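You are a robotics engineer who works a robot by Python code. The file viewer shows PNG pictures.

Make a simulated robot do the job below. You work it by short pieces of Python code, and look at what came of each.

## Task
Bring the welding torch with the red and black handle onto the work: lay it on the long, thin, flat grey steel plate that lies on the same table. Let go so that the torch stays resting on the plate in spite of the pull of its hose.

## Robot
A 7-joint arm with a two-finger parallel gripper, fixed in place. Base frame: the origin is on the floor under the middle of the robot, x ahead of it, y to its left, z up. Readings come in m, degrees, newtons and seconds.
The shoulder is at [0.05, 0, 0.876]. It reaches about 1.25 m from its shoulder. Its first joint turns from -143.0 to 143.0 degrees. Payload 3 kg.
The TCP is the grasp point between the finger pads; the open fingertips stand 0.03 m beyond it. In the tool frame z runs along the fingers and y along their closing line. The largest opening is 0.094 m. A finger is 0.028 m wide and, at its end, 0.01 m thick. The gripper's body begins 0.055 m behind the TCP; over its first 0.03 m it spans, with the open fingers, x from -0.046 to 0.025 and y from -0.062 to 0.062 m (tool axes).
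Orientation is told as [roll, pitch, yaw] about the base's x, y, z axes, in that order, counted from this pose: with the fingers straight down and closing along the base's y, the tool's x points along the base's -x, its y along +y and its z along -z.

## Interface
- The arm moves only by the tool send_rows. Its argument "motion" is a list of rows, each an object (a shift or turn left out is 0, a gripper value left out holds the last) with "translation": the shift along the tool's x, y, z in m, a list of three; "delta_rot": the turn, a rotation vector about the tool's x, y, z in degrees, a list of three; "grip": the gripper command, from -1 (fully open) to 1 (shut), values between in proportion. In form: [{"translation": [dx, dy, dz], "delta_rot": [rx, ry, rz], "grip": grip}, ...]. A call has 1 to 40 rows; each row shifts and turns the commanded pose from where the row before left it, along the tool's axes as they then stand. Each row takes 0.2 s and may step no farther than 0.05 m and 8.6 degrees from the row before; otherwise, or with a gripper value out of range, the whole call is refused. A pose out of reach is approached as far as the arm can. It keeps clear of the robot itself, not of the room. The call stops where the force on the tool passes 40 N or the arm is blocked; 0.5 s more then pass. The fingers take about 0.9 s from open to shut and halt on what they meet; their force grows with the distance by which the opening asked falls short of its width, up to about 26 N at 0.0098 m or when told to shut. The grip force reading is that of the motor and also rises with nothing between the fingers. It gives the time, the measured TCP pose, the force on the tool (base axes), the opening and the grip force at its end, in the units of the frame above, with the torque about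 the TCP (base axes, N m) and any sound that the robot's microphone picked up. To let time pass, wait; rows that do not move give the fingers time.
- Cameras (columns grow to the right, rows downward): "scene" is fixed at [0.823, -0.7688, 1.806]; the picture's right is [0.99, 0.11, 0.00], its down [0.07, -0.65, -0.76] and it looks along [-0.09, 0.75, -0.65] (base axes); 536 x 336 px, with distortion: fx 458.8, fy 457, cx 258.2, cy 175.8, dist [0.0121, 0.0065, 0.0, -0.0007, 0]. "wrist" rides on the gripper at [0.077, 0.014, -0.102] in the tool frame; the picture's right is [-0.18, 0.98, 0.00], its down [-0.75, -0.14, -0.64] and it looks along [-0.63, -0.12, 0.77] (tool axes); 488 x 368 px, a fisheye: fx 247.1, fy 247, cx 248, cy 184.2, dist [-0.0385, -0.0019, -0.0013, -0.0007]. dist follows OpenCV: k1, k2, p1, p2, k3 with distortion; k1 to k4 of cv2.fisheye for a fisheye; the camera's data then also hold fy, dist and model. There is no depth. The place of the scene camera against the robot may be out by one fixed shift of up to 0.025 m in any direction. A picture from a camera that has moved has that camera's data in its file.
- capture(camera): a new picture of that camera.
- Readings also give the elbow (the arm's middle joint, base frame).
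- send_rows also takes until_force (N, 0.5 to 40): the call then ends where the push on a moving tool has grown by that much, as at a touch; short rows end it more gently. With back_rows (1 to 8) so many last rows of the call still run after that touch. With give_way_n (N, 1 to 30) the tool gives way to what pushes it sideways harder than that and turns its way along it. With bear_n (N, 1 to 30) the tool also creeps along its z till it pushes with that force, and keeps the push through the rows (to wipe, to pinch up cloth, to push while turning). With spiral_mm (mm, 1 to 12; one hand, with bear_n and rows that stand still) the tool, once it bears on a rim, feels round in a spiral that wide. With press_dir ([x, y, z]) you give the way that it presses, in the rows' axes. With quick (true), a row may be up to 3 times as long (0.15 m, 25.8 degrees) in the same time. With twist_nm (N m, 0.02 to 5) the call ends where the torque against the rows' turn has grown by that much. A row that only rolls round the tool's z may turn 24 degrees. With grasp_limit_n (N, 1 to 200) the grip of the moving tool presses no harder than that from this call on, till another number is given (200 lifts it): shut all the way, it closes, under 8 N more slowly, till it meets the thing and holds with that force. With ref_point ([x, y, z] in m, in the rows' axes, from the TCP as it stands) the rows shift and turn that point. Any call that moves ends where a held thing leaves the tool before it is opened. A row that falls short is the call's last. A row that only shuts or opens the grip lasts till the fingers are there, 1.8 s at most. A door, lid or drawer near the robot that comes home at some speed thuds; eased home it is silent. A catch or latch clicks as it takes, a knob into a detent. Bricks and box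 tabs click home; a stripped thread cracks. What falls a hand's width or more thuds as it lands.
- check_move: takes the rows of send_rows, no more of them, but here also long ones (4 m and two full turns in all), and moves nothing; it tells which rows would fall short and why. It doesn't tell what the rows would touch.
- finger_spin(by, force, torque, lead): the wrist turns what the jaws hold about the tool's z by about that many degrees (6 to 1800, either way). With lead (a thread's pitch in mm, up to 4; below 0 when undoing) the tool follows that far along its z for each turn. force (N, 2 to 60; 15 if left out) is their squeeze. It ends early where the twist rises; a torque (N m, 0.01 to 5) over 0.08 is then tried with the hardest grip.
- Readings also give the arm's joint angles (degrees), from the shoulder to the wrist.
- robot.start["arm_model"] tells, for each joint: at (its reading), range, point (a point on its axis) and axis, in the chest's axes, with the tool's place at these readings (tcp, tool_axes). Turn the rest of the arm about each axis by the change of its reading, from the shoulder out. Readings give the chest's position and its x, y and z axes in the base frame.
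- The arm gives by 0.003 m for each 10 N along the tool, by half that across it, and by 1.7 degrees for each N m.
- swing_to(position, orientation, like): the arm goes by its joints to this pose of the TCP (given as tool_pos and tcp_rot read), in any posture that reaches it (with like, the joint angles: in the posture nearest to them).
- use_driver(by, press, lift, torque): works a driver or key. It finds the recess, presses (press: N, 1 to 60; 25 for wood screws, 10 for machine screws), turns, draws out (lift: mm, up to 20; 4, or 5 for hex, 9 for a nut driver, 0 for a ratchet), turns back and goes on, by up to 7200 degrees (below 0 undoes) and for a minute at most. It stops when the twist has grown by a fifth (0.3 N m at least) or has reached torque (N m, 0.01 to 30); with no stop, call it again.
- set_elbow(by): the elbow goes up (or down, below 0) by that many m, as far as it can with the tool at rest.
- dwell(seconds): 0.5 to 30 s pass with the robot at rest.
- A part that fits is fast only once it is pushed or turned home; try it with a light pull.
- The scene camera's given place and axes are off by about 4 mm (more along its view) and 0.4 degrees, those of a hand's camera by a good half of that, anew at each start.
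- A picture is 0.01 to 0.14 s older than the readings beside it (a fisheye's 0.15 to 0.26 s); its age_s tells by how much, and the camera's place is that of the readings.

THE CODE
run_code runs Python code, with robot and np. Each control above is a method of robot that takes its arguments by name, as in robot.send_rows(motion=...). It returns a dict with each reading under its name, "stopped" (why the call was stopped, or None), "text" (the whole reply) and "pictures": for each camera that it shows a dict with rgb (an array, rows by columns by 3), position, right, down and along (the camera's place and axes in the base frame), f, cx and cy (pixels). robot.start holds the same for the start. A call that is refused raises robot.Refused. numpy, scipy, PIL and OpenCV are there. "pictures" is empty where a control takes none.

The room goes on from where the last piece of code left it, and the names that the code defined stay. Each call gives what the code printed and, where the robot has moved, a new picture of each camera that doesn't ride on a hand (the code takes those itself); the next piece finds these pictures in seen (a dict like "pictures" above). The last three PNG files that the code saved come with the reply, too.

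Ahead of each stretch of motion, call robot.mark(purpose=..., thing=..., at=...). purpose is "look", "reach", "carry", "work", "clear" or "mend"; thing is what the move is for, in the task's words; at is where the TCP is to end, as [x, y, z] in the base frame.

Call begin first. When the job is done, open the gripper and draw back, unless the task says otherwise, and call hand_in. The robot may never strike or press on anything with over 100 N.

Request:
begin()

```text
The code runs in /workdir/runs/start0.
t: 0.0
tool_pos: [0.5096, 0.0946, 1.1431]
tcp_rot: [0.0, 0.0, -0.1]
wrist_force: [-0.1, -0.5, 0.3]
wrist_torque: [0.05, -0.07, -0.04]
finger_gap: 0.0939
gripper_force: 0.0
joint angles: [-10.8, 2.0, -0.9, 24.5, 1.8, 25.3, 10.5]
elbow: [0.2687, 0.0521, 1.501]
chest position: [0.0003, 0.0003, 0.9607]
chest axes: [[1.0, -0.0002, -0.0001], [0.0002, 1.0, 0.0], [0.0001, 0.0, 1.0]]
at 0 s; pictures: scene
```

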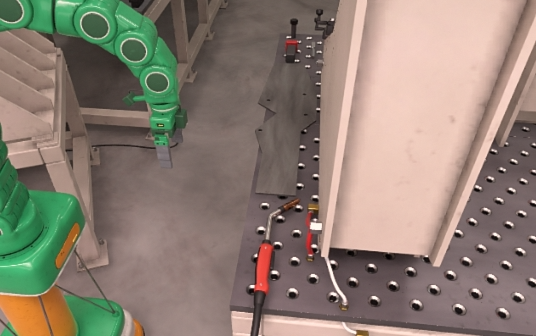

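```python
from PIL import Image
import cv2
print({k:v for k,v in robot.start.items() if k not in('pictures',)})
s=robot.capture(camera='scene'); w=robot.capture(camera='wrist')
print(s.keys())
S=s['pictures']['scene']; W=w['pictures']['wrist']
for P in (S,W): print({k:v for k,v in P.items() if k!='rgb'})
Image.fromarray(S['rgb']).resize((536*3,336*3),Image.LANCZOS).save('s0.png')
Image.fromarray(S['rgb']).crop((210,150,370,336)).resize((160*6,186*6),Image.LANCZOS).save('s0c.png')
Image.fromarray(W['rgb']).resize((488*2,368*2),Image.LANCZOS).save('w0.png')
```

```text
{'stopped': None, 'text': 't: 0.0\ntool_pos: [0.5096, 0.0946, 1.1431]\ntcp_rot: [0.0, 0.0, -0.1]\nwrist_force: [-0.1, -0.5, 0.3]\nwrist_torque: [0.05, -0.07, -0.04]\nfinger_gap: 0.0939\ngripper_force: 0.0\njoint angles: [-10.8, 2.0, -0.9, 24.5, 1.8, 25.3, 10.5]\nelbow: [0.2687, 0.0521, 1.501]\nchest position: [0.0003, 0.0003, 0.9607]\nchest axes: [[1.0, -0.0002, -0.0001], [0.0002, 1.0, 0.0], [0.0001, 0.0, 1.0]]', 't': 0.0, 'tool_pos': [0.5096, 0.0946, 1.1431], 'tcp_rot': [0.0, 0.0, -0.1], 'wrist_force': [-0.1, -0.5, 0.3], 'wrist_torque': [0.05, -0.07, -0.04], 'finger_gap': 0.0939, 'gripper_force': 0.0, 'joint angles': [-10.8, 2.0, -0.9, 24.5, 1.8, 25.3, 10.5], 'elbow': [0.2687, 0.0521, 1.501], 'chest position': [0.0003, 0.0003, 0.9607], 'chest axes': [[1.0, -0.0002, -0.0001], [0.0002, 1.0, 0.0], [0.0001, 0.0, 1.0]], 'arm_model': {'at': [-10.79, 1.98, -0.87, 24.54, 1.78, 25.3, 10.54], 'range': [[-141.0, 141.0], [-24.0, 37.0], [-36.0, 36.0], [-17.0, 37.0], [-164.0, 164.0], [-39.0, 39.0], [-172.0, 172.0]], 'point': [[0.05, 0.0, -0.0848], [0.0583, 0.0016, 0.1636], [0.0747, 0.0059, 0.3264], [0.2674, 0.0498, 0.5399], [0.3454, 0.0644, 0.5199], [0.5078, 0.0945, 0.3772], [0.5078, 0.0945, 0.3172]], 'axis': [[0.0001,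 0.0, -1.0], [-0.5614, 2.947, 0.0001], [1.9541, 0.3723, -0.2073], [-0.7606, 3.9252, -0.1208], [0.9535, 0.1773, -0.2437], [-0.5483, 2.9495, -0.0001], [0.0, 0.0, -1.0]], 'slides': [False, False, False, False, False, False, False], 'tcp': [0.5078, 0.0945, 0.1822], 'tool_axes': [[-1.0, 0.0002, 0.0], [0.0002, 1.0, 0.0], [0.0, 0.0, -1.0]]}}
dict_keys(['stopped', 'text', 'taken', 'pictures'])
{'position': array([ 0.823 , -0.7688,  1.806 ]), 'right': array([0.9935, 0.1142, 0.    ]), 'down': array([ 0.0747, -0.6497, -0.7565]), 'along': array([-0.0864,  0.7516, -0.654 ]), 'f': 458.8, 'cx': 258.2, 'cy': 175.8, 'fy': 457.0, 'dist': array([ 0.0121,  0.0065,  0.    , -0.0007,  0.    ]), 'model': 'radial', 'age_s': 0.066}
{'position': array([0.4306, 0.1095, 1.2449]), 'right': array([ 1.847e-01,  9.828e-01, -5.000e-04]), 'down': array([ 0.7539, -0.1413,  0.6416]), 'along': array([ 0.6305, -0.1188, -0.7671]), 'f': 247.1, 'cx': 248.0, 'cy': 184.2, 'fy': 247.0, 'dist': array([-0.0385, -0.0019, -0.0013, -0.0007]), 'model': 'fisheye', 'age_s': 0.218}
at 0 s; pictures: s0.png, s0c.png, w0.png
```

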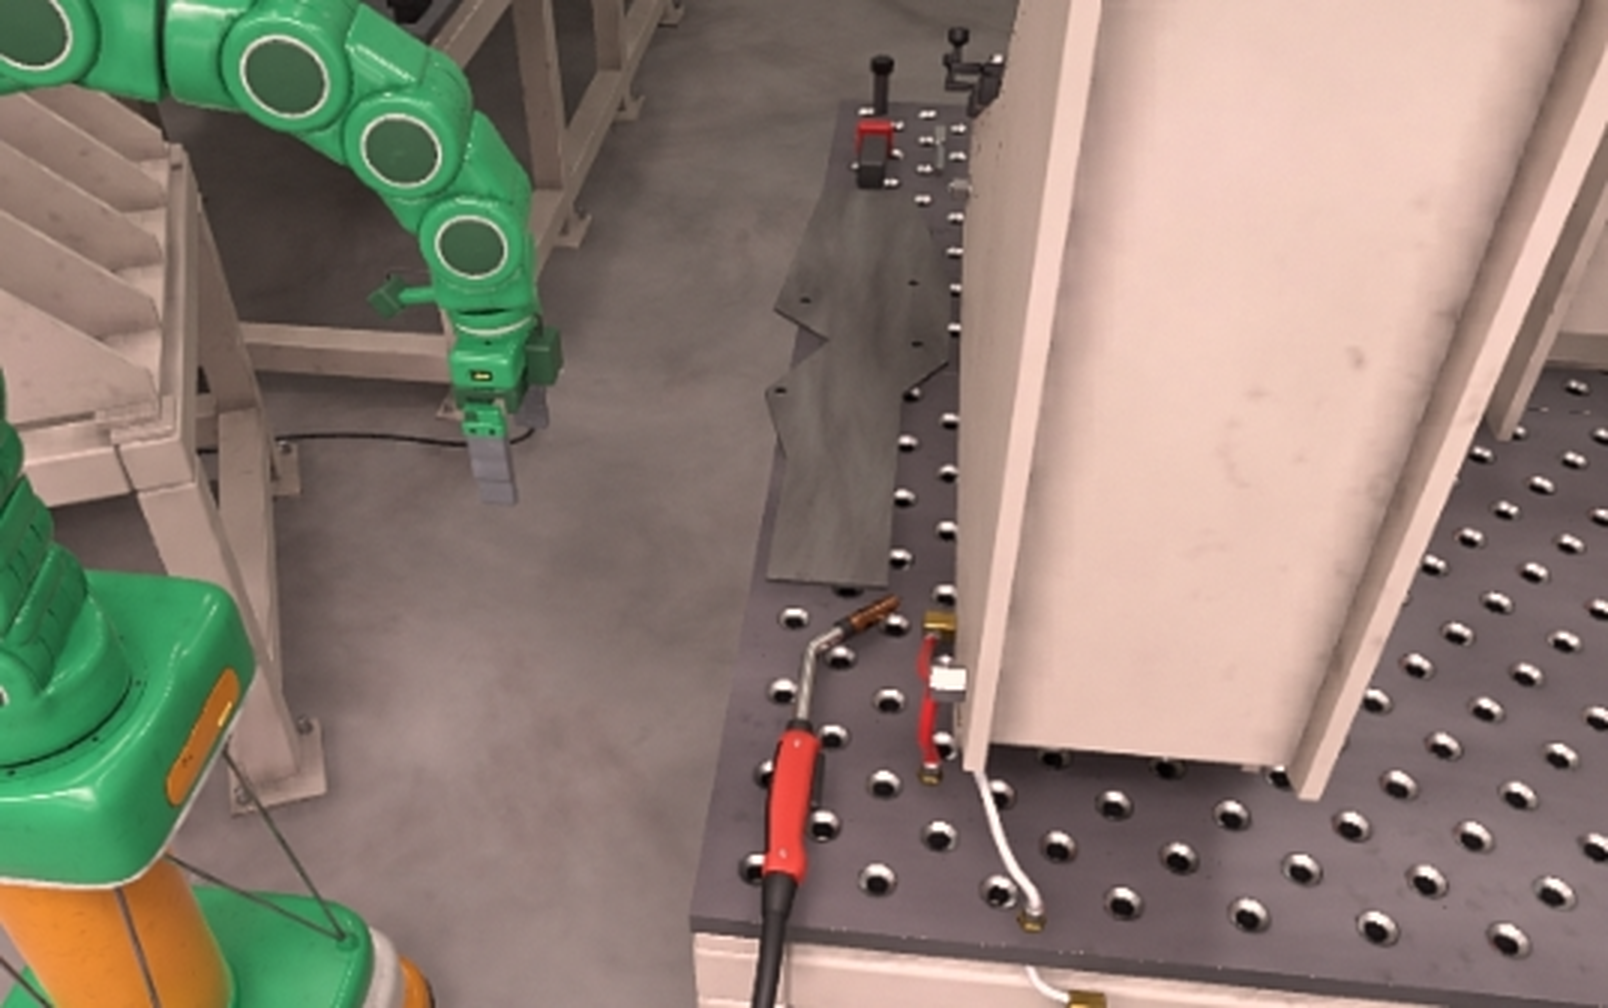

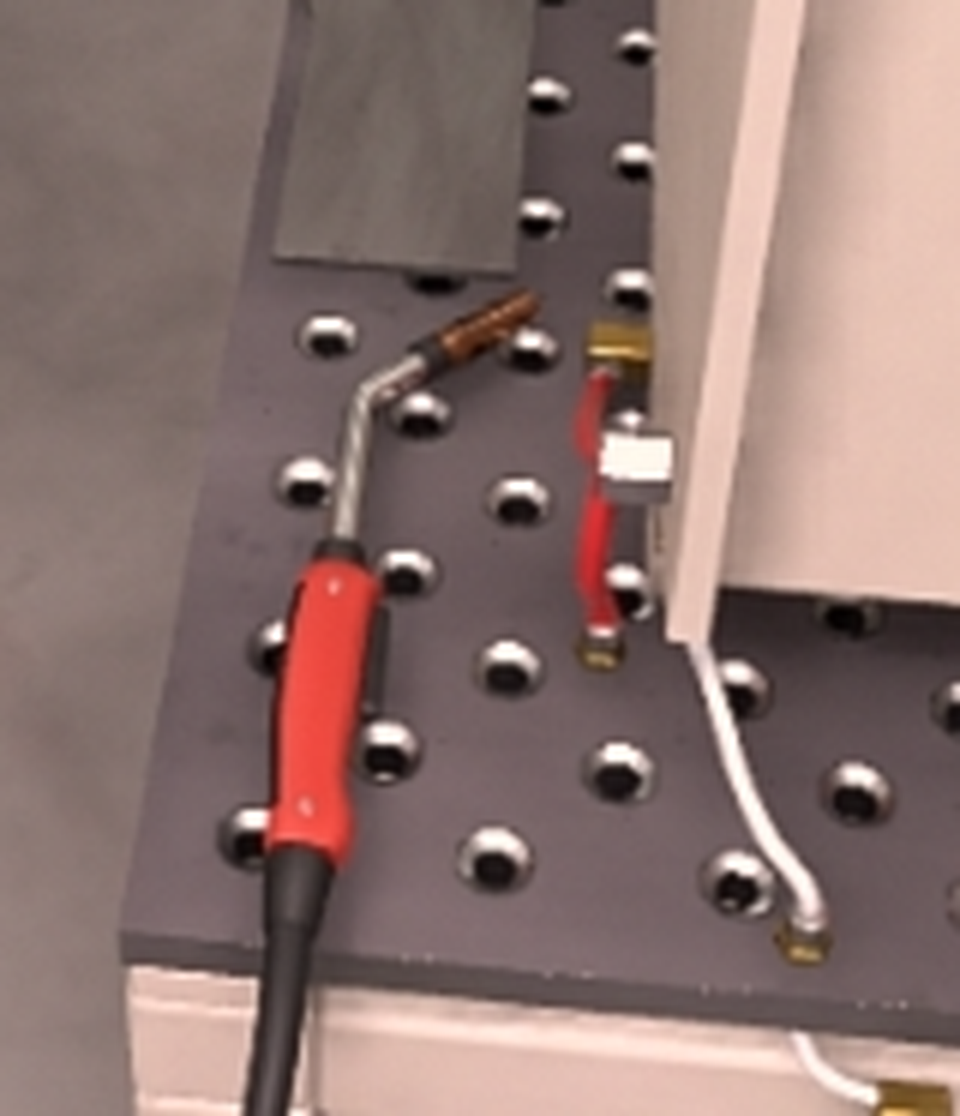

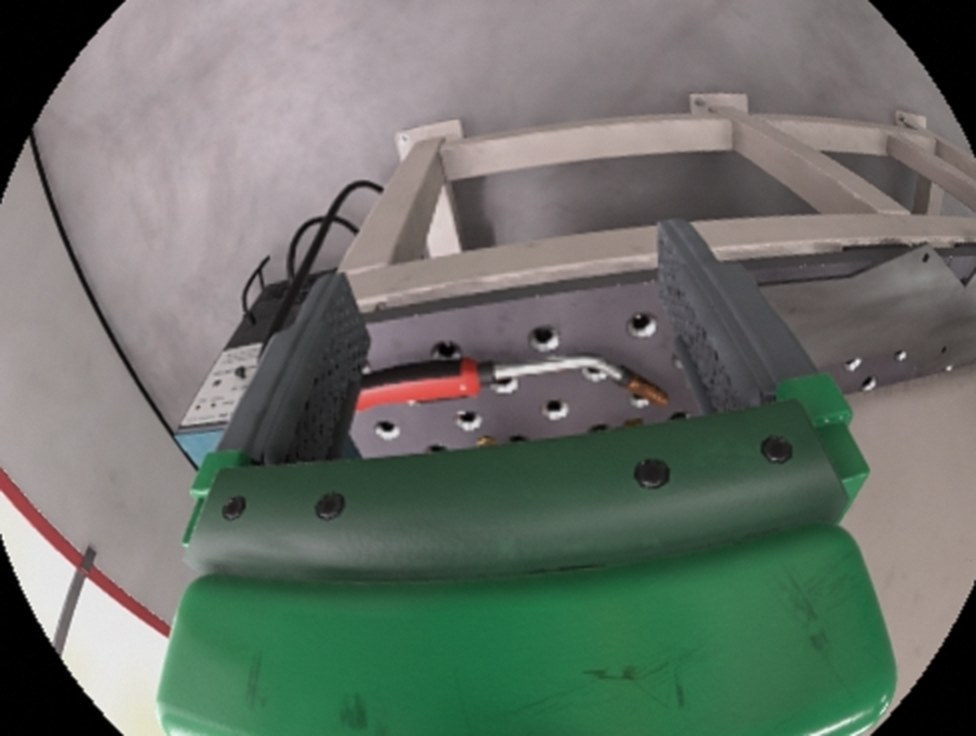

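```python
def ray(P,u,v):
    K=np.array([[P['f'],0,P['cx']],[0,P['fy'],P['cy']],[0,0,1.]])
    p=np.array([[[u,v]]],float)
    if P['model']=='fisheye': n=cv2.fisheye.undistortPoints(p,K,np.array(P['dist'],float))[0,0]
    else: n=cv2.undistortPoints(p,K,np.array(P['dist'],float))[0,0]
    d=n[0]*np.array(P['right'])+n[1]*np.array(P['down'])+np.array(P['along'])
    return np.array(P['position']),d/np.linalg.norm(d)
def proj(P,X):
    X=np.atleast_2d(np.array(X,float))-P['position']
    c=np.stack([X@P['right'],X@P['down'],X@P['along']],1)
    K=np.array([[P['f'],0,P['cx']],[0,P['fy'],P['cy']],[0,0,1.]])
    if P['model']=='fisheye': return cv2.fisheye.projectPoints(c[None],np.zeros(3),np.zeros(3),K,np.array(P['dist'],float))[0][0]
    return cv2.projectPoints(c,np.zeros(3),np.zeros(3),K,np.array(P['dist'],float))[0][:,0]
def onz(P,u,v,z):
    o,d=ray(P,u,v); return o+d*(z-o[2])/d[2]
def tri(*obs):
    A=np.zeros((3,3));b=np.zeros(3);R=[ray(*o) for o in obs]
    for o,d in R:
        M=np.eye(3)-np.outer(d,d);A+=M;b+=M@o
    X=np.linalg.solve(A,b)
    return X,[round(float(np.linalg.norm(np.cross(X-o,d))),4) for o,d in R]
np.set_printoptions(precision=4,suppress=True)
def crop(P,box,k,name,grid=True):
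    from PIL import ImageDraw
    im=Image.fromarray(P['rgb']).crop(box).resize(((box[2]-box[0])*k,(box[3]-box[1])*k),Image.BICUBIC)
    d=ImageDraw.Draw(im)
    if grid:
        for u in range((box[0]//10+1)*10,box[2],10):
            x=(u-box[0]+.5)*k; d.line([x,0,x,8],fill='yellow'); d.text((x-8,9),str(u),fill='yellow')
        for v in range((box[1]//10+1)*10,box[3],10):
            y=(v-box[1]+.5)*k; d.line([0,y,8,y],fill='yellow'); d.text((10,y-5),str(v),fill='yellow')
    im.save(name); return im
sc=lambda x,y:(S,210+x/6-.5,150+y/6-.5)
wc=lambda x,y:(W,x/2-.5,y/2-.5)
print('tip',tri(sc(535,300),wc(667,402)))
print('nozzle base',tri(sc(440,350),wc(635,382)))
print('bend',tri(sc(365,392),wc(592,362)))
print('collar',tri(sc(342,545),wc(493,372)))
print('hole',tri(sc(328,337),wc(641,324)))
print('hole',tri(sc(305,482),wc(543,337)))
crop(W,(160,110,380,240),6,'w0c.png')
crop(S,(230,10,350,210),6,'s0p.png')
```

```text
tip (array([0.8307, 0.2294, 0.8573]), [0.0015, 0.0015])
nozzle base (array([0.7876, 0.1889, 0.8598]), [0.0038, 0.0038])
bend (array([0.7522, 0.1466, 0.8643]), [0.0007, 0.0007])
collar (array([0.7494, 0.0475, 0.8642]), [0.0031, 0.0031])
hole (array([0.7288, 0.2027, 0.8436]), [0.0006, 0.0006])
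hole (array([0.7276, 0.1019, 0.8454]), [0.0018, 0.0018])
at 0 s; pictures: w0c.png, s0p.png
```

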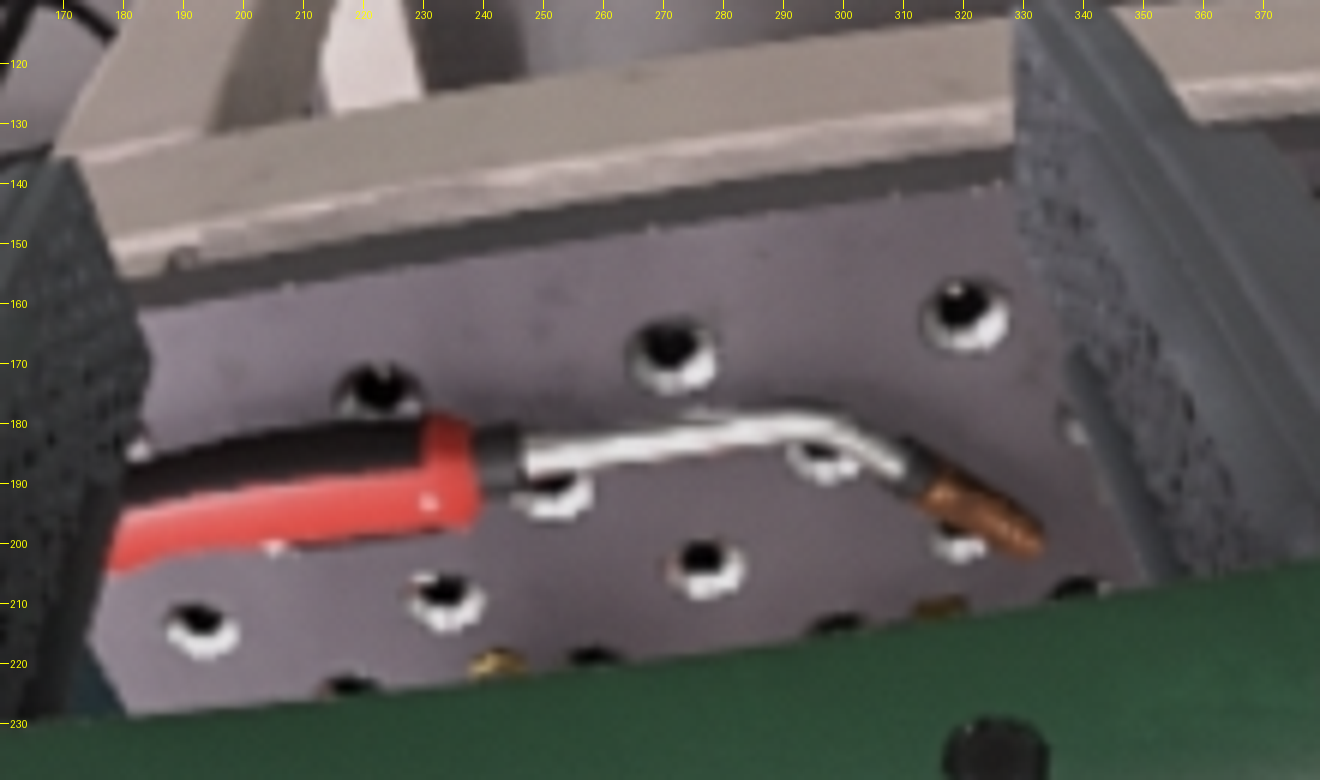

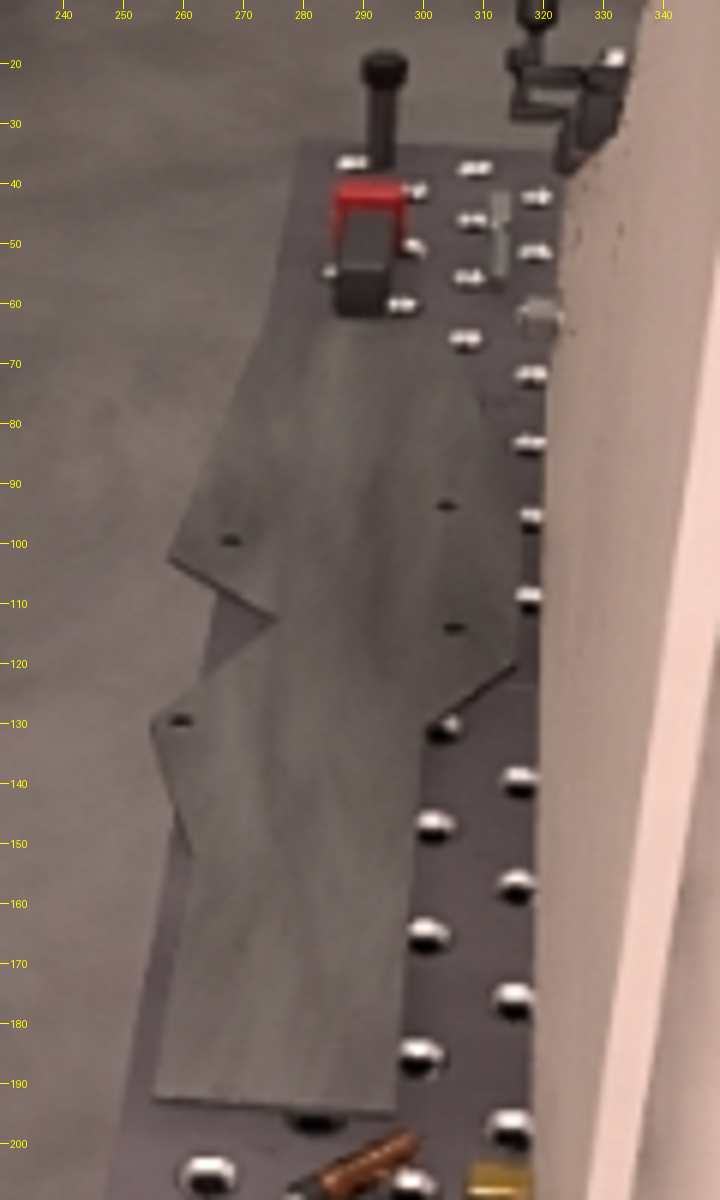

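```python
from PIL import ImageDraw
def ortho(P,z,name,xr=(0.6,1.1),yr=(-0.35,1.35),k=800):
    xs=np.arange(xr[0],xr[1],1/k); ys=np.arange(yr[1],yr[0],-1/k)
    X,Y=np.meshgrid(xs,ys); pts=np.stack([X.ravel(),Y.ravel(),np.full(X.size,z)],1)
    uv=proj(P,pts).reshape(*X.shape,2).astype(np.float32)
    back=((pts-P['position'])@P['along']<=0.01).reshape(X.shape); uv[back]=-10
    im=Image.fromarray(cv2.remap(P['rgb'],uv[...,0],uv[...,1],cv2.INTER_CUBIC)); d=ImageDraw.Draw(im)
    for x in np.arange(np.ceil(xr[0]*20)/20,xr[1],0.05):
        d.line([(x-xr[0])*k,0,(x-xr[0])*k,10],fill='yellow'); d.text(((x-xr[0])*k-8,10),'%.2f'%x,fill='yellow')
        for y in np.arange(np.ceil(yr[0]*20)/20,yr[1],0.05):
            d.ellipse([(x-xr[0])*k-1,(yr[1]-y)*k-1,(x-xr[0])*k+1,(yr[1]-y)*k+1],fill='cyan')
    for y in np.arange(np.ceil(yr[0]*20)/20,yr[1],0.05):
        d.text((2,(yr[1]-y)*k-5),'%.2f'%y,fill='yellow')
    if name: im.save(name)
    return im
a=ortho(S,0.847,None); b=ortho(W,0.847,None); c=ortho(S,0.865,None)
im=Image.new('RGB',(a.width*3,a.height)); im.paste(a,(0,0)); im.paste(b,(a.width,0)); im.paste(c,(2*a.width,0)); im.save('o.png')
for n,(u,v) in dict(nl=(255,192),nr=(295.5,194.5),l1=(261,152),l2=(254.5,130),notch=(275,112.5),l3=(257.5,102),r1=(300,129),r2=(315.5,120),tc=(230,305)).items(): print(n,onz(S,u,v,0.849))
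for n,p in dict(hf=(338,568),hm=(320,700),hb=(310,850),boot=(292,925),hose=(272,1100)).items(): print(n,onz(*sc(*p),0.866))
crop(W,(70,70,220,240),6,'w0h.png')
```

```text
nl [0.6955 0.2542 0.849 ]
nr [0.8194 0.2571 0.849 ]
l1 [0.6919 0.4553 0.849 ]
l2 [0.6544 0.5814 0.849 ]
notch [0.7178 0.7049 0.849 ]
l3 [0.6431 0.772  0.849 ]
r1 [0.8171 0.6065 0.849 ]
r2 [0.8717 0.6713 0.849 ]
tc [ 0.6838 -0.1499  0.849 ]
hf [0.7511 0.0354 0.866 ]
hm [ 0.751  -0.0384  0.866 ]
hb [ 0.755 -0.114  0.866]
boot [ 0.7518 -0.1497  0.866 ]
hose [ 0.7531 -0.2257  0.866 ]
at 0 s; pictures: o.png, w0h.png
```

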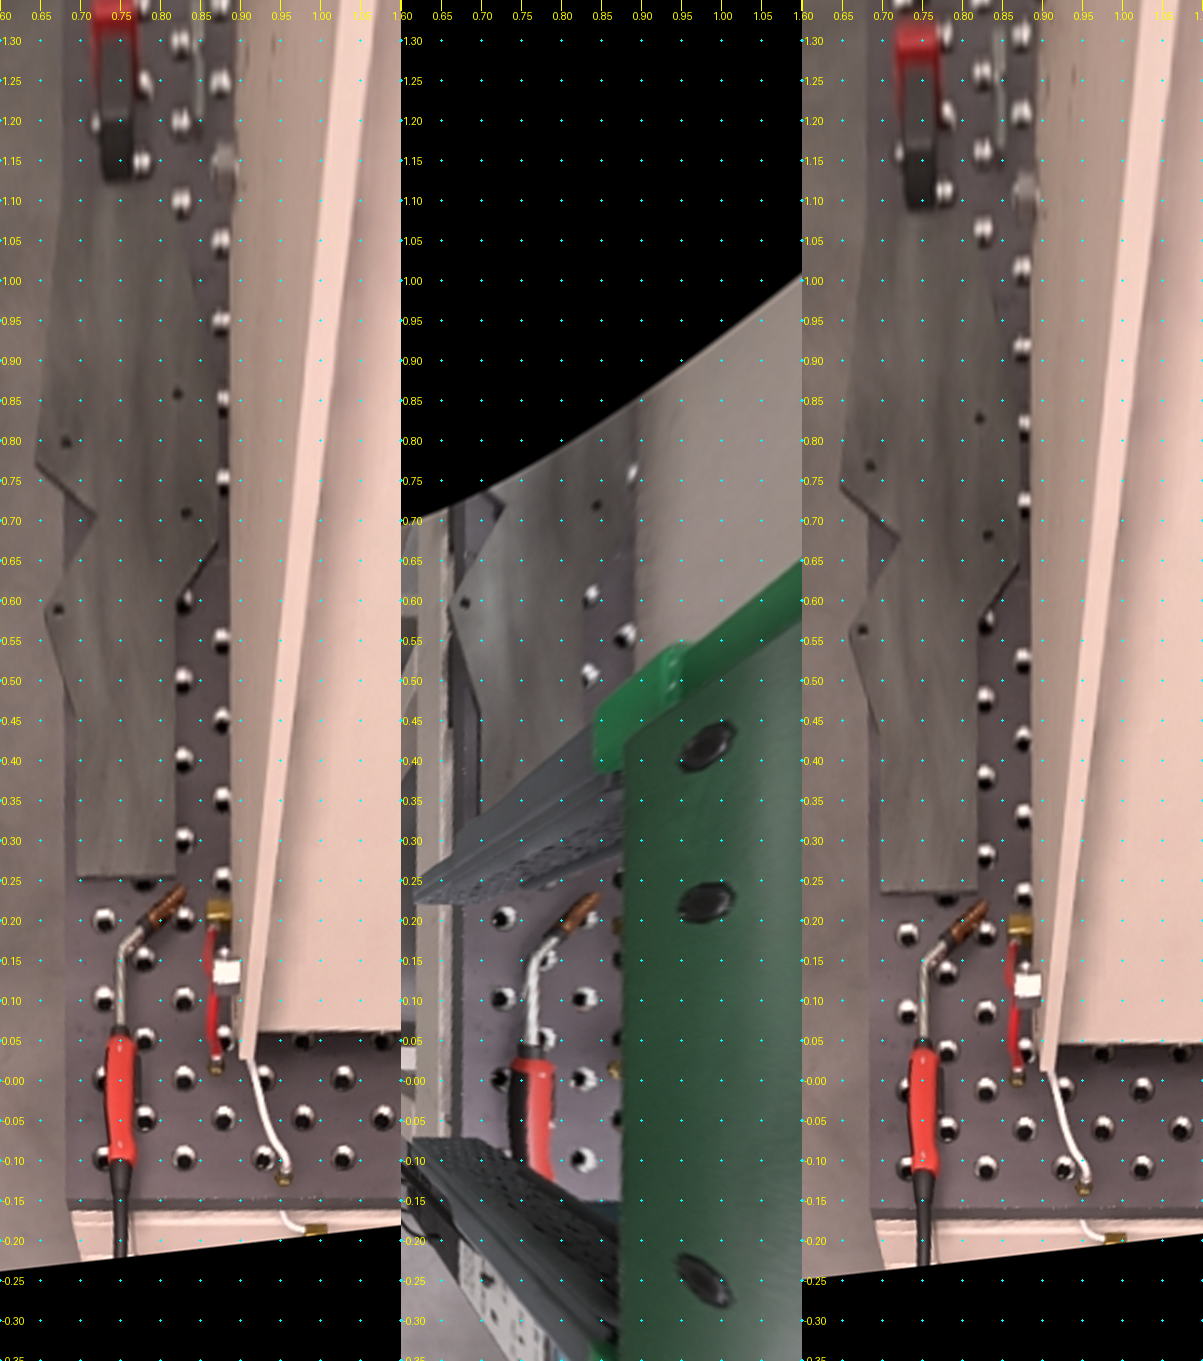

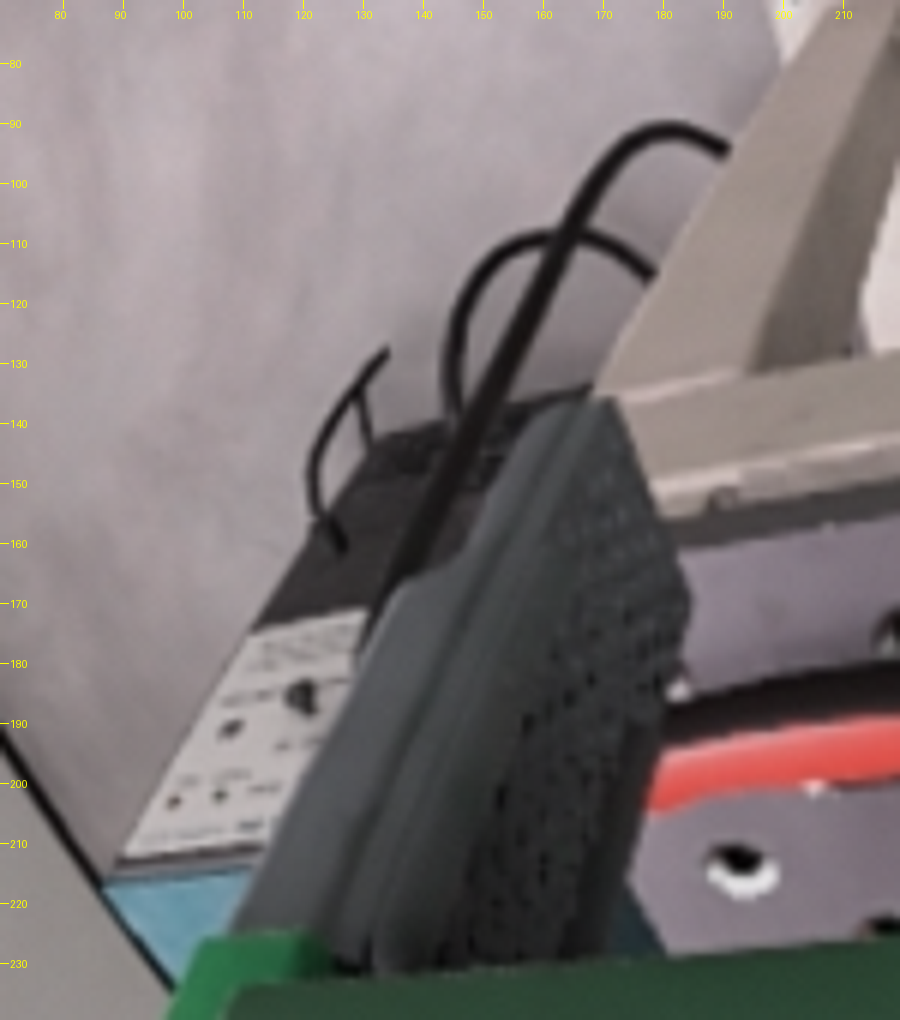

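```python
from scipy.spatial.transform import Rotation as Ro, Slerp
R0=np.diag([-1.,1,-1])
def Rm(rpy): return Ro.from_euler('xyz',rpy,degrees=True).as_matrix()@R0
def rows_from(poses,grips=None):
    rows=[]
    for i in range(1,len(poses)):
        (p0,A),(p1,B)=poses[i-1],poses[i]
        r={'translation':(A.T@(np.array(p1)-p0)).tolist(),'delta_rot':Ro.from_matrix(A.T@B).as_rotvec(degrees=True).tolist()}
        if grips is not None: r['grip']=float(grips[i-1] if hasattr(grips,'__len__') else grips)
        rows.append(r)
    return rows
def line(st,p1,rpy1,n,ctrl=None,ease=True):
    p0=np.array(st['tool_pos']);p1=np.array(p1,float)
    sl=Slerp([0,1],Ro.from_matrix([Rm(st['tcp_rot']),Rm(rpy1)]))
    t=np.linspace(0,1,n+1); s=(0.3*t+0.7*(3*t**2-2*t**3)) if ease else t
    c=(p0+p1)/2 if ctrl is None else np.array(ctrl)
    return [((1-a)**2*p0+2*a*(1-a)*c+a*a*p1,sl(min(a,1)).as_matrix()) for a in s]
def show(r): print(r['text']); print('stopped',r['stopped'])
st=robot.start
P=[(np.array(st['tool_pos']),Rm(st['tcp_rot']))]+[(np.array(p),Rm([0,0,90])) for p in ([0.752,-0.075,0.96],[0.752,-0.075,0.877],[0.752,-0.075,0.93],[0.752,0.2,0.93],[0.752,0.5,0.93],[0.752,0.5,0.88],[0.752,0.42,0.88],[0.72,0.42,1.03])]
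print(robot.check_move(motion=rows_from(P))['text'])
rows=rows_from(line(st,[0.752,-0.075,0.96],[0,0,90],16,ctrl=[0.70,-0.04,1.10]),-0.7)
print(robot.check_move(motion=rows)['text'])
print(max(np.linalg.norm(r['delta_rot']) for r in rows),max(np.linalg.norm(r['translation']) for r in rows))
```

```text
would fall short: row 5 (row 5: joint 6 at its end (1 is at the shoulder); short by 0.005 m and 0.0 degrees; another posture of the arm reaches the last pose)
every row is in reach
7.571391601562502 0.03065360444369304
at 0 s; pictures: scene
```

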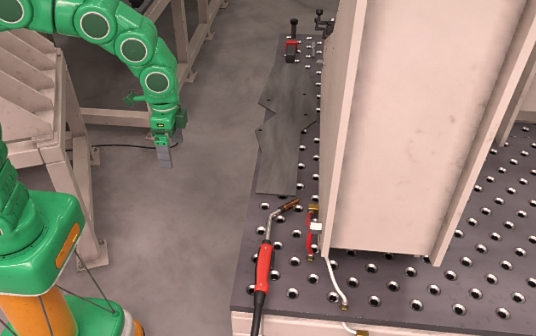

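```python
robot.mark(purpose='reach',thing='welding torch with the red and black handle',at=[0.752,-0.072,0.878])
rows=rows_from(line(st,[0.752,-0.072,0.955],[0,0,90],16,ctrl=[0.70,-0.04,1.10]),-0.7)
st=robot.send_rows(motion=rows); show(st)
import time; time.sleep(0.4)
W1=robot.capture(camera='wrist')['pictures']['wrist']; S1=robot.capture(camera='scene')['pictures']['scene']
crop(W1,(0,0,488,368),3,'w1.png',grid=False)
crop(S1,(180,130,360,336),5,'s1.png')
```

```text
t: 3.7
tool_pos: [0.7493, -0.0717, 0.9554]
tcp_rot: [0.1, -0.1, 90.1]
wrist_force: [0.7, -0.2, 0.3]
wrist_torque: [-0.01, 0.0, -0.01]
finger_gap: 0.08
gripper_force: 0.0
joint angles: [-13.7, 14.8, 15.3, 14.8, -22.4, 24.5, -92.2]
elbow: [0.511, -0.0652, 1.3246]
joints allow a turn about the tool's z of: [270.0, -80.0]
chest position: [0.0004, 0.0003, 0.9607]
chest axes: [[1.0, -0.0002, -0.0001], [0.0002, 1.0, 0.0], [0.0001, 0.0, 1.0]]
stopped None
at 4 s; pictures: scene, w1.png, s1.png
```

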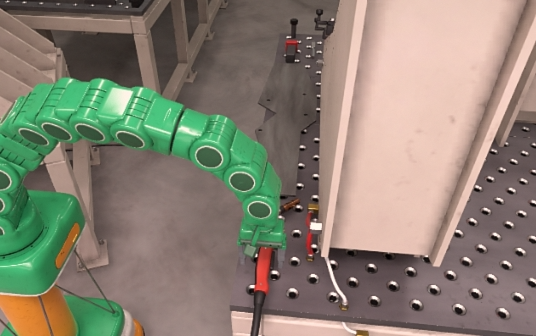

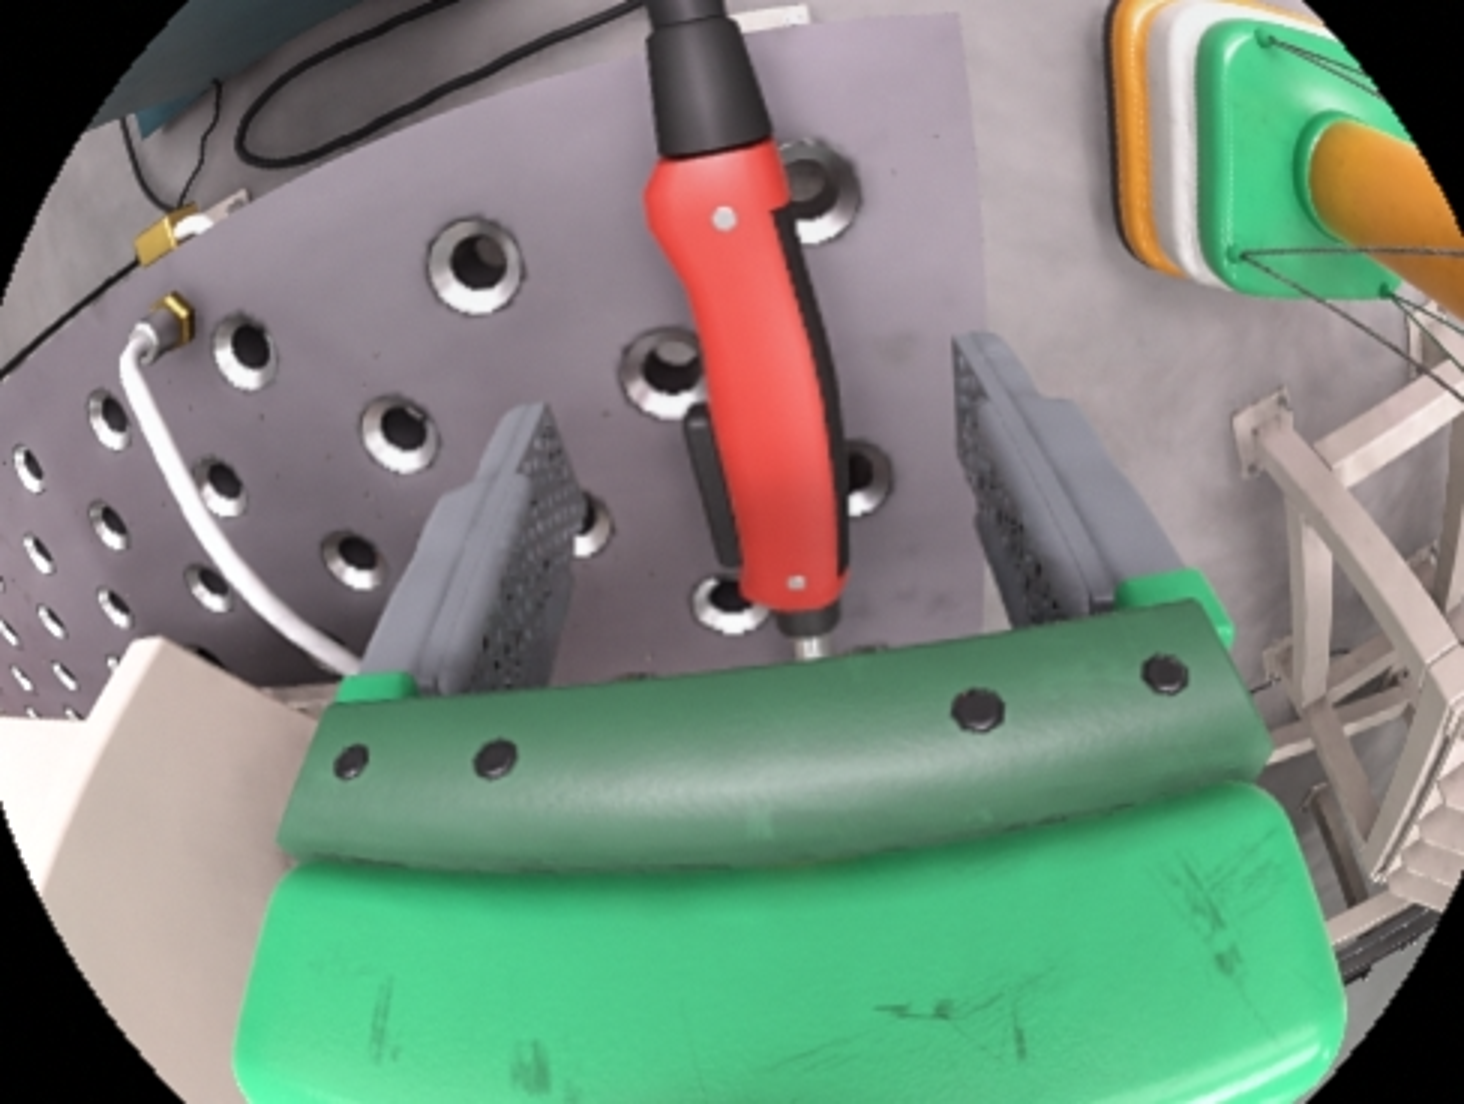

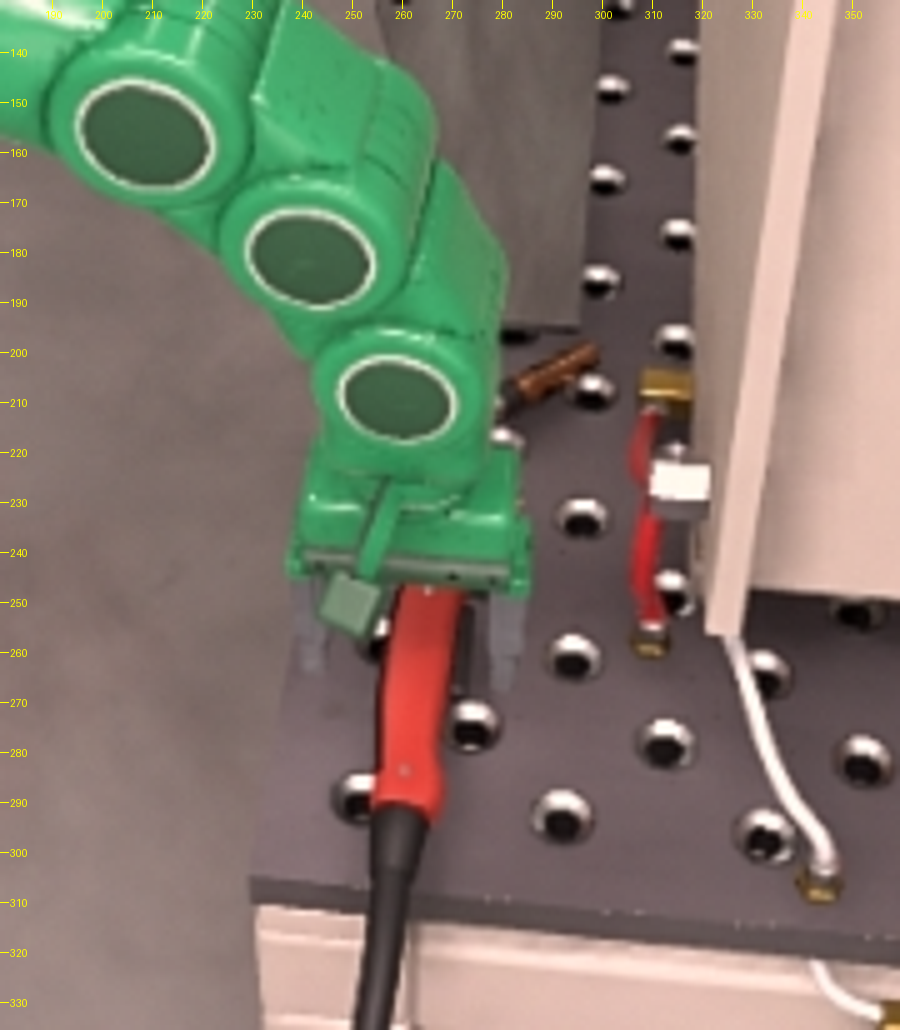

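```python
w1=lambda x,y:(W1,x/3-.5,y/3-.5)
w0=lambda x,y:(W,160+x/6-.5,110+y/6-.5)
print('front screw',tri(w1(797,582),w0(430,502)),tri(w1(797,582),w0(430,502),sc(334,585)))
print('rear screw',tri(w1(724,217),sc(305,806)))
print('hole .83,0',tri(w1(578,524),w0(203,631)))
# table height from the 0.1 m hole grid
H=[(476,265),(400,433),(245,351),(668,373),(220,487),(352,559),(108,420)]
for z in (0.84,0.845,0.85,0.855):
    Q=np.array([onz(*w1(*h),z) for h in H]); print(z,Q[:,:2].round(4).tolist(),np.linalg.norm(Q[0]-Q[2]),np.linalg.norm(Q[3]-Q[1]),np.linalg.norm(Q[3]-Q[4])/2,np.linalg.norm(Q[2]-Q[5]))
for z in (0.84,0.845,0.85,0.855):
    Q=np.array([onz(*w0(*h),z) for h in [(965,316),(674,355),(380,398),(203,631),(447,602),(707,569)]]); print(z,Q[:,:2].round(4).tolist())
ortho(W1,0.866,'o1.png',xr=(0.66,0.86),yr=(-0.18,0.08),k=4000)
```

```text
front screw (array([0.7485, 0.0153, 0.8783]), [0.0001, 0.0001]) (array([0.7497, 0.0155, 0.8776]), [0.0013, 0.0005, 0.0015])
rear screw (array([ 0.7501, -0.1063,  0.8834]), [0.0021, 0.0021])
hole .83,0 (array([ 0.779 , -0.0613,  0.9173]), [0.0166, 0.0166])
0.84 [[0.8303, -0.1006], [0.8827, -0.0487], [0.9352, -0.1008], [0.7793, -0.0485], [0.9877, -0.0484], [0.9362, 0.0031], [1.0409, -0.101]] 0.10489338688958037 0.10331563283023106 0.10417830731260846 0.1039490750989725
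0.845 [[0.8281, -0.1017], [0.8793, -0.0509], [0.9306, -0.1019], [0.7783, -0.0508], [0.9819, -0.0507], [0.9316, -0.0003], [1.0339, -0.1021]] 0.10248867834098842 0.10094709470940963 0.10178999215184263 0.10156601514713912
0.85 [[0.826, -0.1028], [0.8759, -0.0532], [0.926, -0.103], [0.7773, -0.053], [0.9762, -0.053], [0.927, -0.0038], [1.0269, -0.1031]] 0.10008396979239646 0.0985785565885881 0.09940167699107669 0.09918295519530572
0.855 [[0.8238, -0.1039], [0.8726, -0.0555], [0.9215, -0.1041], [0.7764, -0.0553], [0.9704, -0.0552], [0.9224, -0.0073], [1.0199, -0.1042]] 0.09767926124380452 0.0962100184677667 0.09701336183031078 0.09679989524347232
0.84 [[0.7328, 0.2038], [0.7318, 0.1022], [0.7314, -0.0006], [0.8343, -0.1027], [0.8346, -0.0001], [0.8355, 0.1022]]
0.845 [[0.729, 0.2026], [0.728, 0.1023], [0.7276, 0.0008], [0.8293, -0.1001], [0.8296, 0.0013], [0.8305, 0.1023]]
0.85 [[0.7253, 0.2014], [0.7243, 0.1024], [0.7239, 0.0021], [0.8244, -0.0974], [0.8246, 0.0026], [0.8255, 0.1024]]
0.855 [[0.7216, 0.2003], [0.7206, 0.1024], [0.7202, 0.0035], [0.8194, -0.0948], [0.8197, 0.004], [0.8205, 0.1025]]
at 4 s; pictures: o1.png
```

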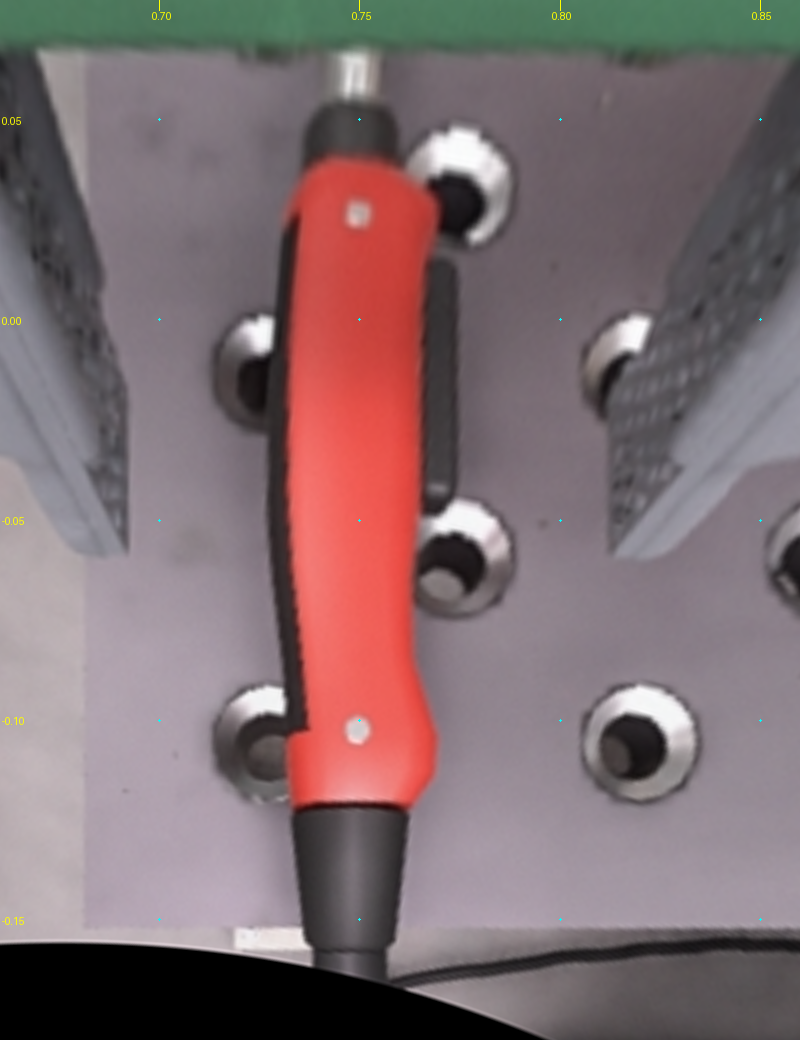

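```python
robot.mark(purpose='reach',thing='welding torch with the red and black handle',at=[0.747,-0.070,0.882])
rows=rows_from(line(st,[0.747,-0.070,0.882],[0,0,90],6),-0.7)
st=robot.send_rows(motion=rows); show(st)
time.sleep(0.3)
W2=robot.capture(camera='wrist')['pictures']['wrist']
crop(W2,(0,0,488,368),3,'w2.png',grid=False)
ortho(W2,0.866,'o2.png',xr=(0.66,0.86),yr=(-0.18,0.08),k=4000)
```

```text
t: 5.5
tool_pos: [0.7497, -0.0703, 0.8807]
tcp_rot: [0.0, -0.1, 90.0]
wrist_force: [-0.7, -0.3, -0.1]
wrist_torque: [0.02, 0.01, -0.01]
finger_gap: 0.08
gripper_force: 0.1
joint angles: [-12.7, 16.1, 15.6, 16.4, -22.7, 21.2, -91.2]
elbow: [0.5282, -0.0615, 1.2793]
joints allow a turn about the tool's z of: [270.0, -80.0]
chest position: [0.0004, 0.0003, 0.9607]
chest axes: [[1.0, -0.0002, -0.0001], [0.0002, 1.0, 0.0], [0.0001, 0.0, 1.0]]
stopped None
at 6 s; pictures: scene, w2.png, o2.png
```

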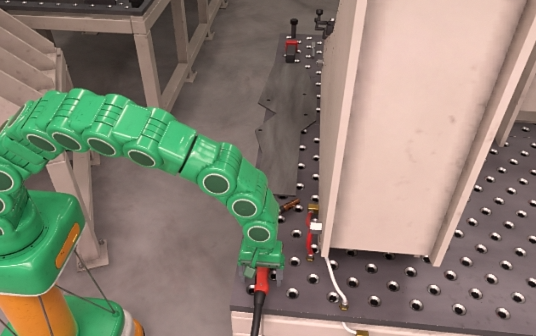

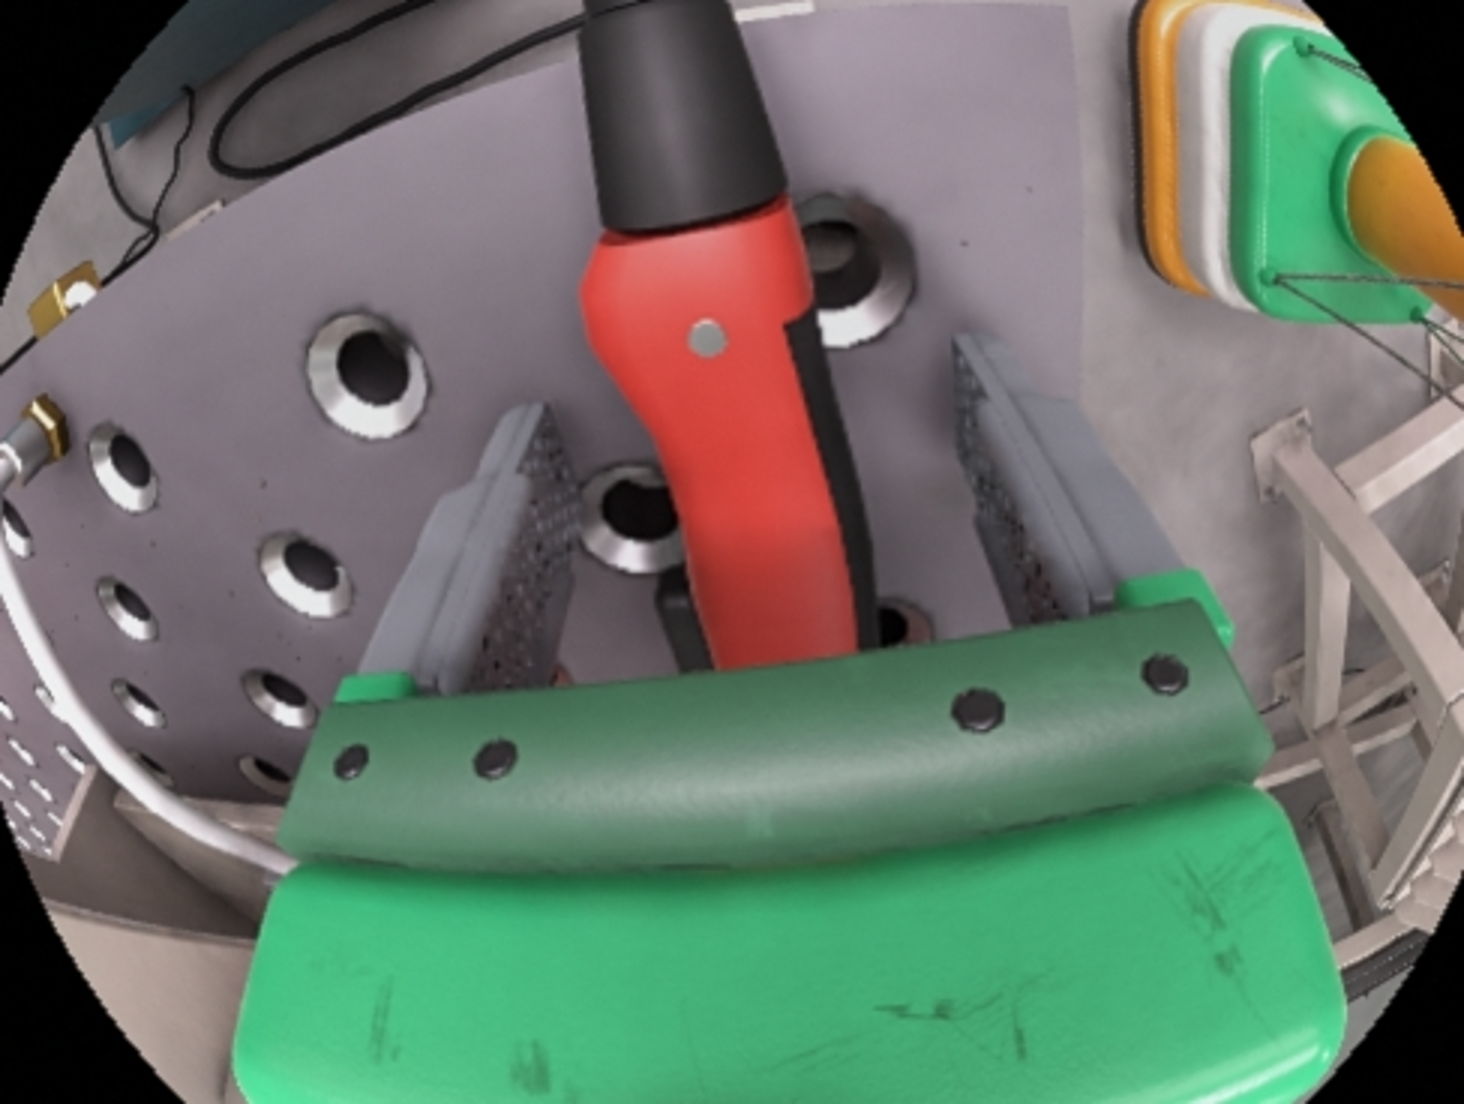

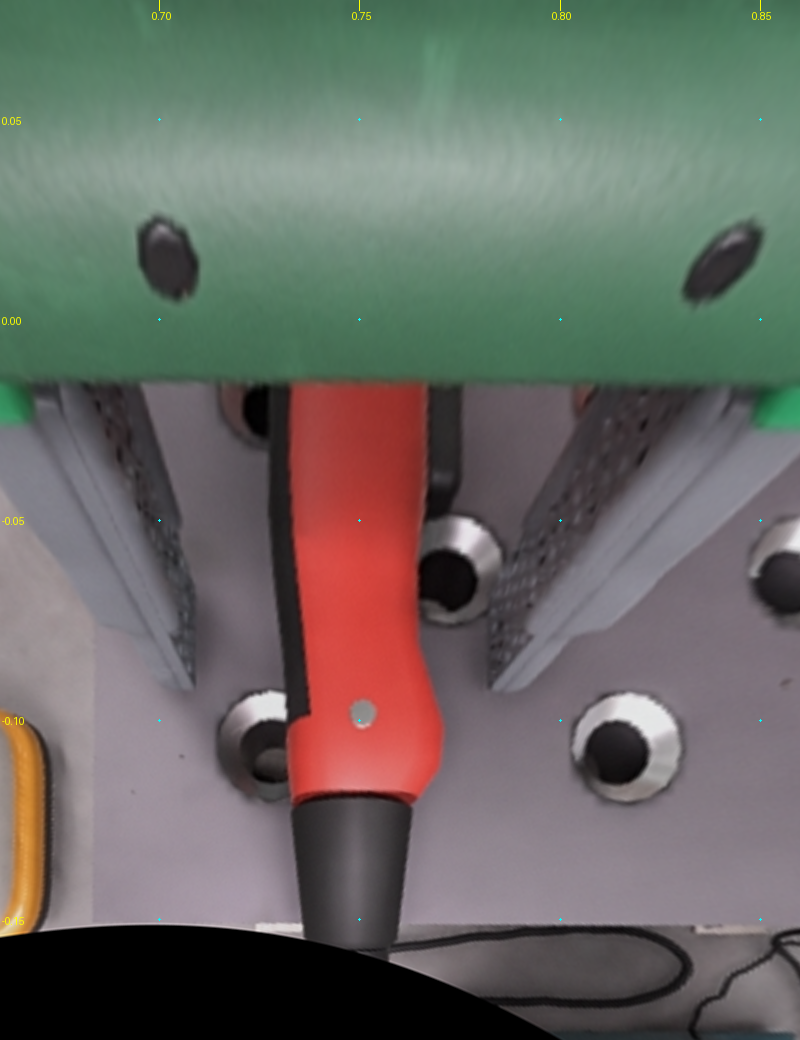

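```python
st=robot.send_rows(motion=[{'grip':1}]); show(st)
time.sleep(0.3)
W3=robot.capture(camera='wrist')['pictures']['wrist']
crop(W3,(0,0,488,368),2,'w3.png',grid=False)
if 0.025<st['finger_gap']<0.042 and not st['stopped']:
    robot.mark(purpose='carry',thing='welding torch with the red and black handle',at=[0.75,0.43,0.886])
    p=np.array(st['tool_pos'])
    st=robot.send_rows(motion=rows_from(line(st,p+[0,0.005,0.04],st['tcp_rot'],5,ctrl=p+[0,0,0.02]))); show(st)
    time.sleep(0.3)
    W4=robot.capture(camera='wrist')['pictures']['wrist']; S4=robot.capture(camera='scene')['pictures']['scene']
    crop(W4,(0,0,488,368),2,'w4.png',grid=False); crop(S4,(180,130,360,336),5,'s4.png')
```

```text
t: 6.3
tool_pos: [0.7498, -0.0704, 0.8812]
tcp_rot: [0.1, -0.1, 90.0]
wrist_force: [-1.6, 0.0, -0.1]
mean force: [-0.54, -0.41, 0.39]
wrist_torque: [-0.04, 0.04, 0.01]
finger_gap: 0.0354
gripper_force: 25.7
joint angles: [-12.7, 16.1, 15.6, 16.3, -22.6, 21.3, -91.3]
elbow: [0.5282, -0.0615, 1.2793]
joints allow a turn about the tool's z of: [270.0, -80.0]
chest position: [0.0004, 0.0003, 0.9607]
chest axes: [[1.0, -0.0002, -0.0001], [0.0002, 1.0, 0.0], [0.0001, 0.0, 1.0]]
stopped None
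t: 7.6
tool_pos: [0.7489, -0.0661, 0.9222]
tcp_rot: [0.1, 0.4, 90.1]
wrist_force: [-0.2, 0.1, -9.7]
wrist_torque: [-0.22, 0.02, 0.03]
finger_gap: 0.0354
gripper_force: 26.4
joint angles: [-12.9, 15.3, 14.9, 15.8, -22.3, 22.8, -90.9]
elbow: [0.5192, -0.0598, 1.3065]
joints allow a turn about the tool's z of: [270.0, -80.0]
chest position: [0.0005, 0.0003, 0.9607]
chest axes: [[1.0, -0.0002, -0.0002], [0.0002, 1.0, 0.0], [0.0002, 0.0, 1.0]]
stopped None
at 8 s; pictures: scene, w3.png, w4.png, s4.png
```

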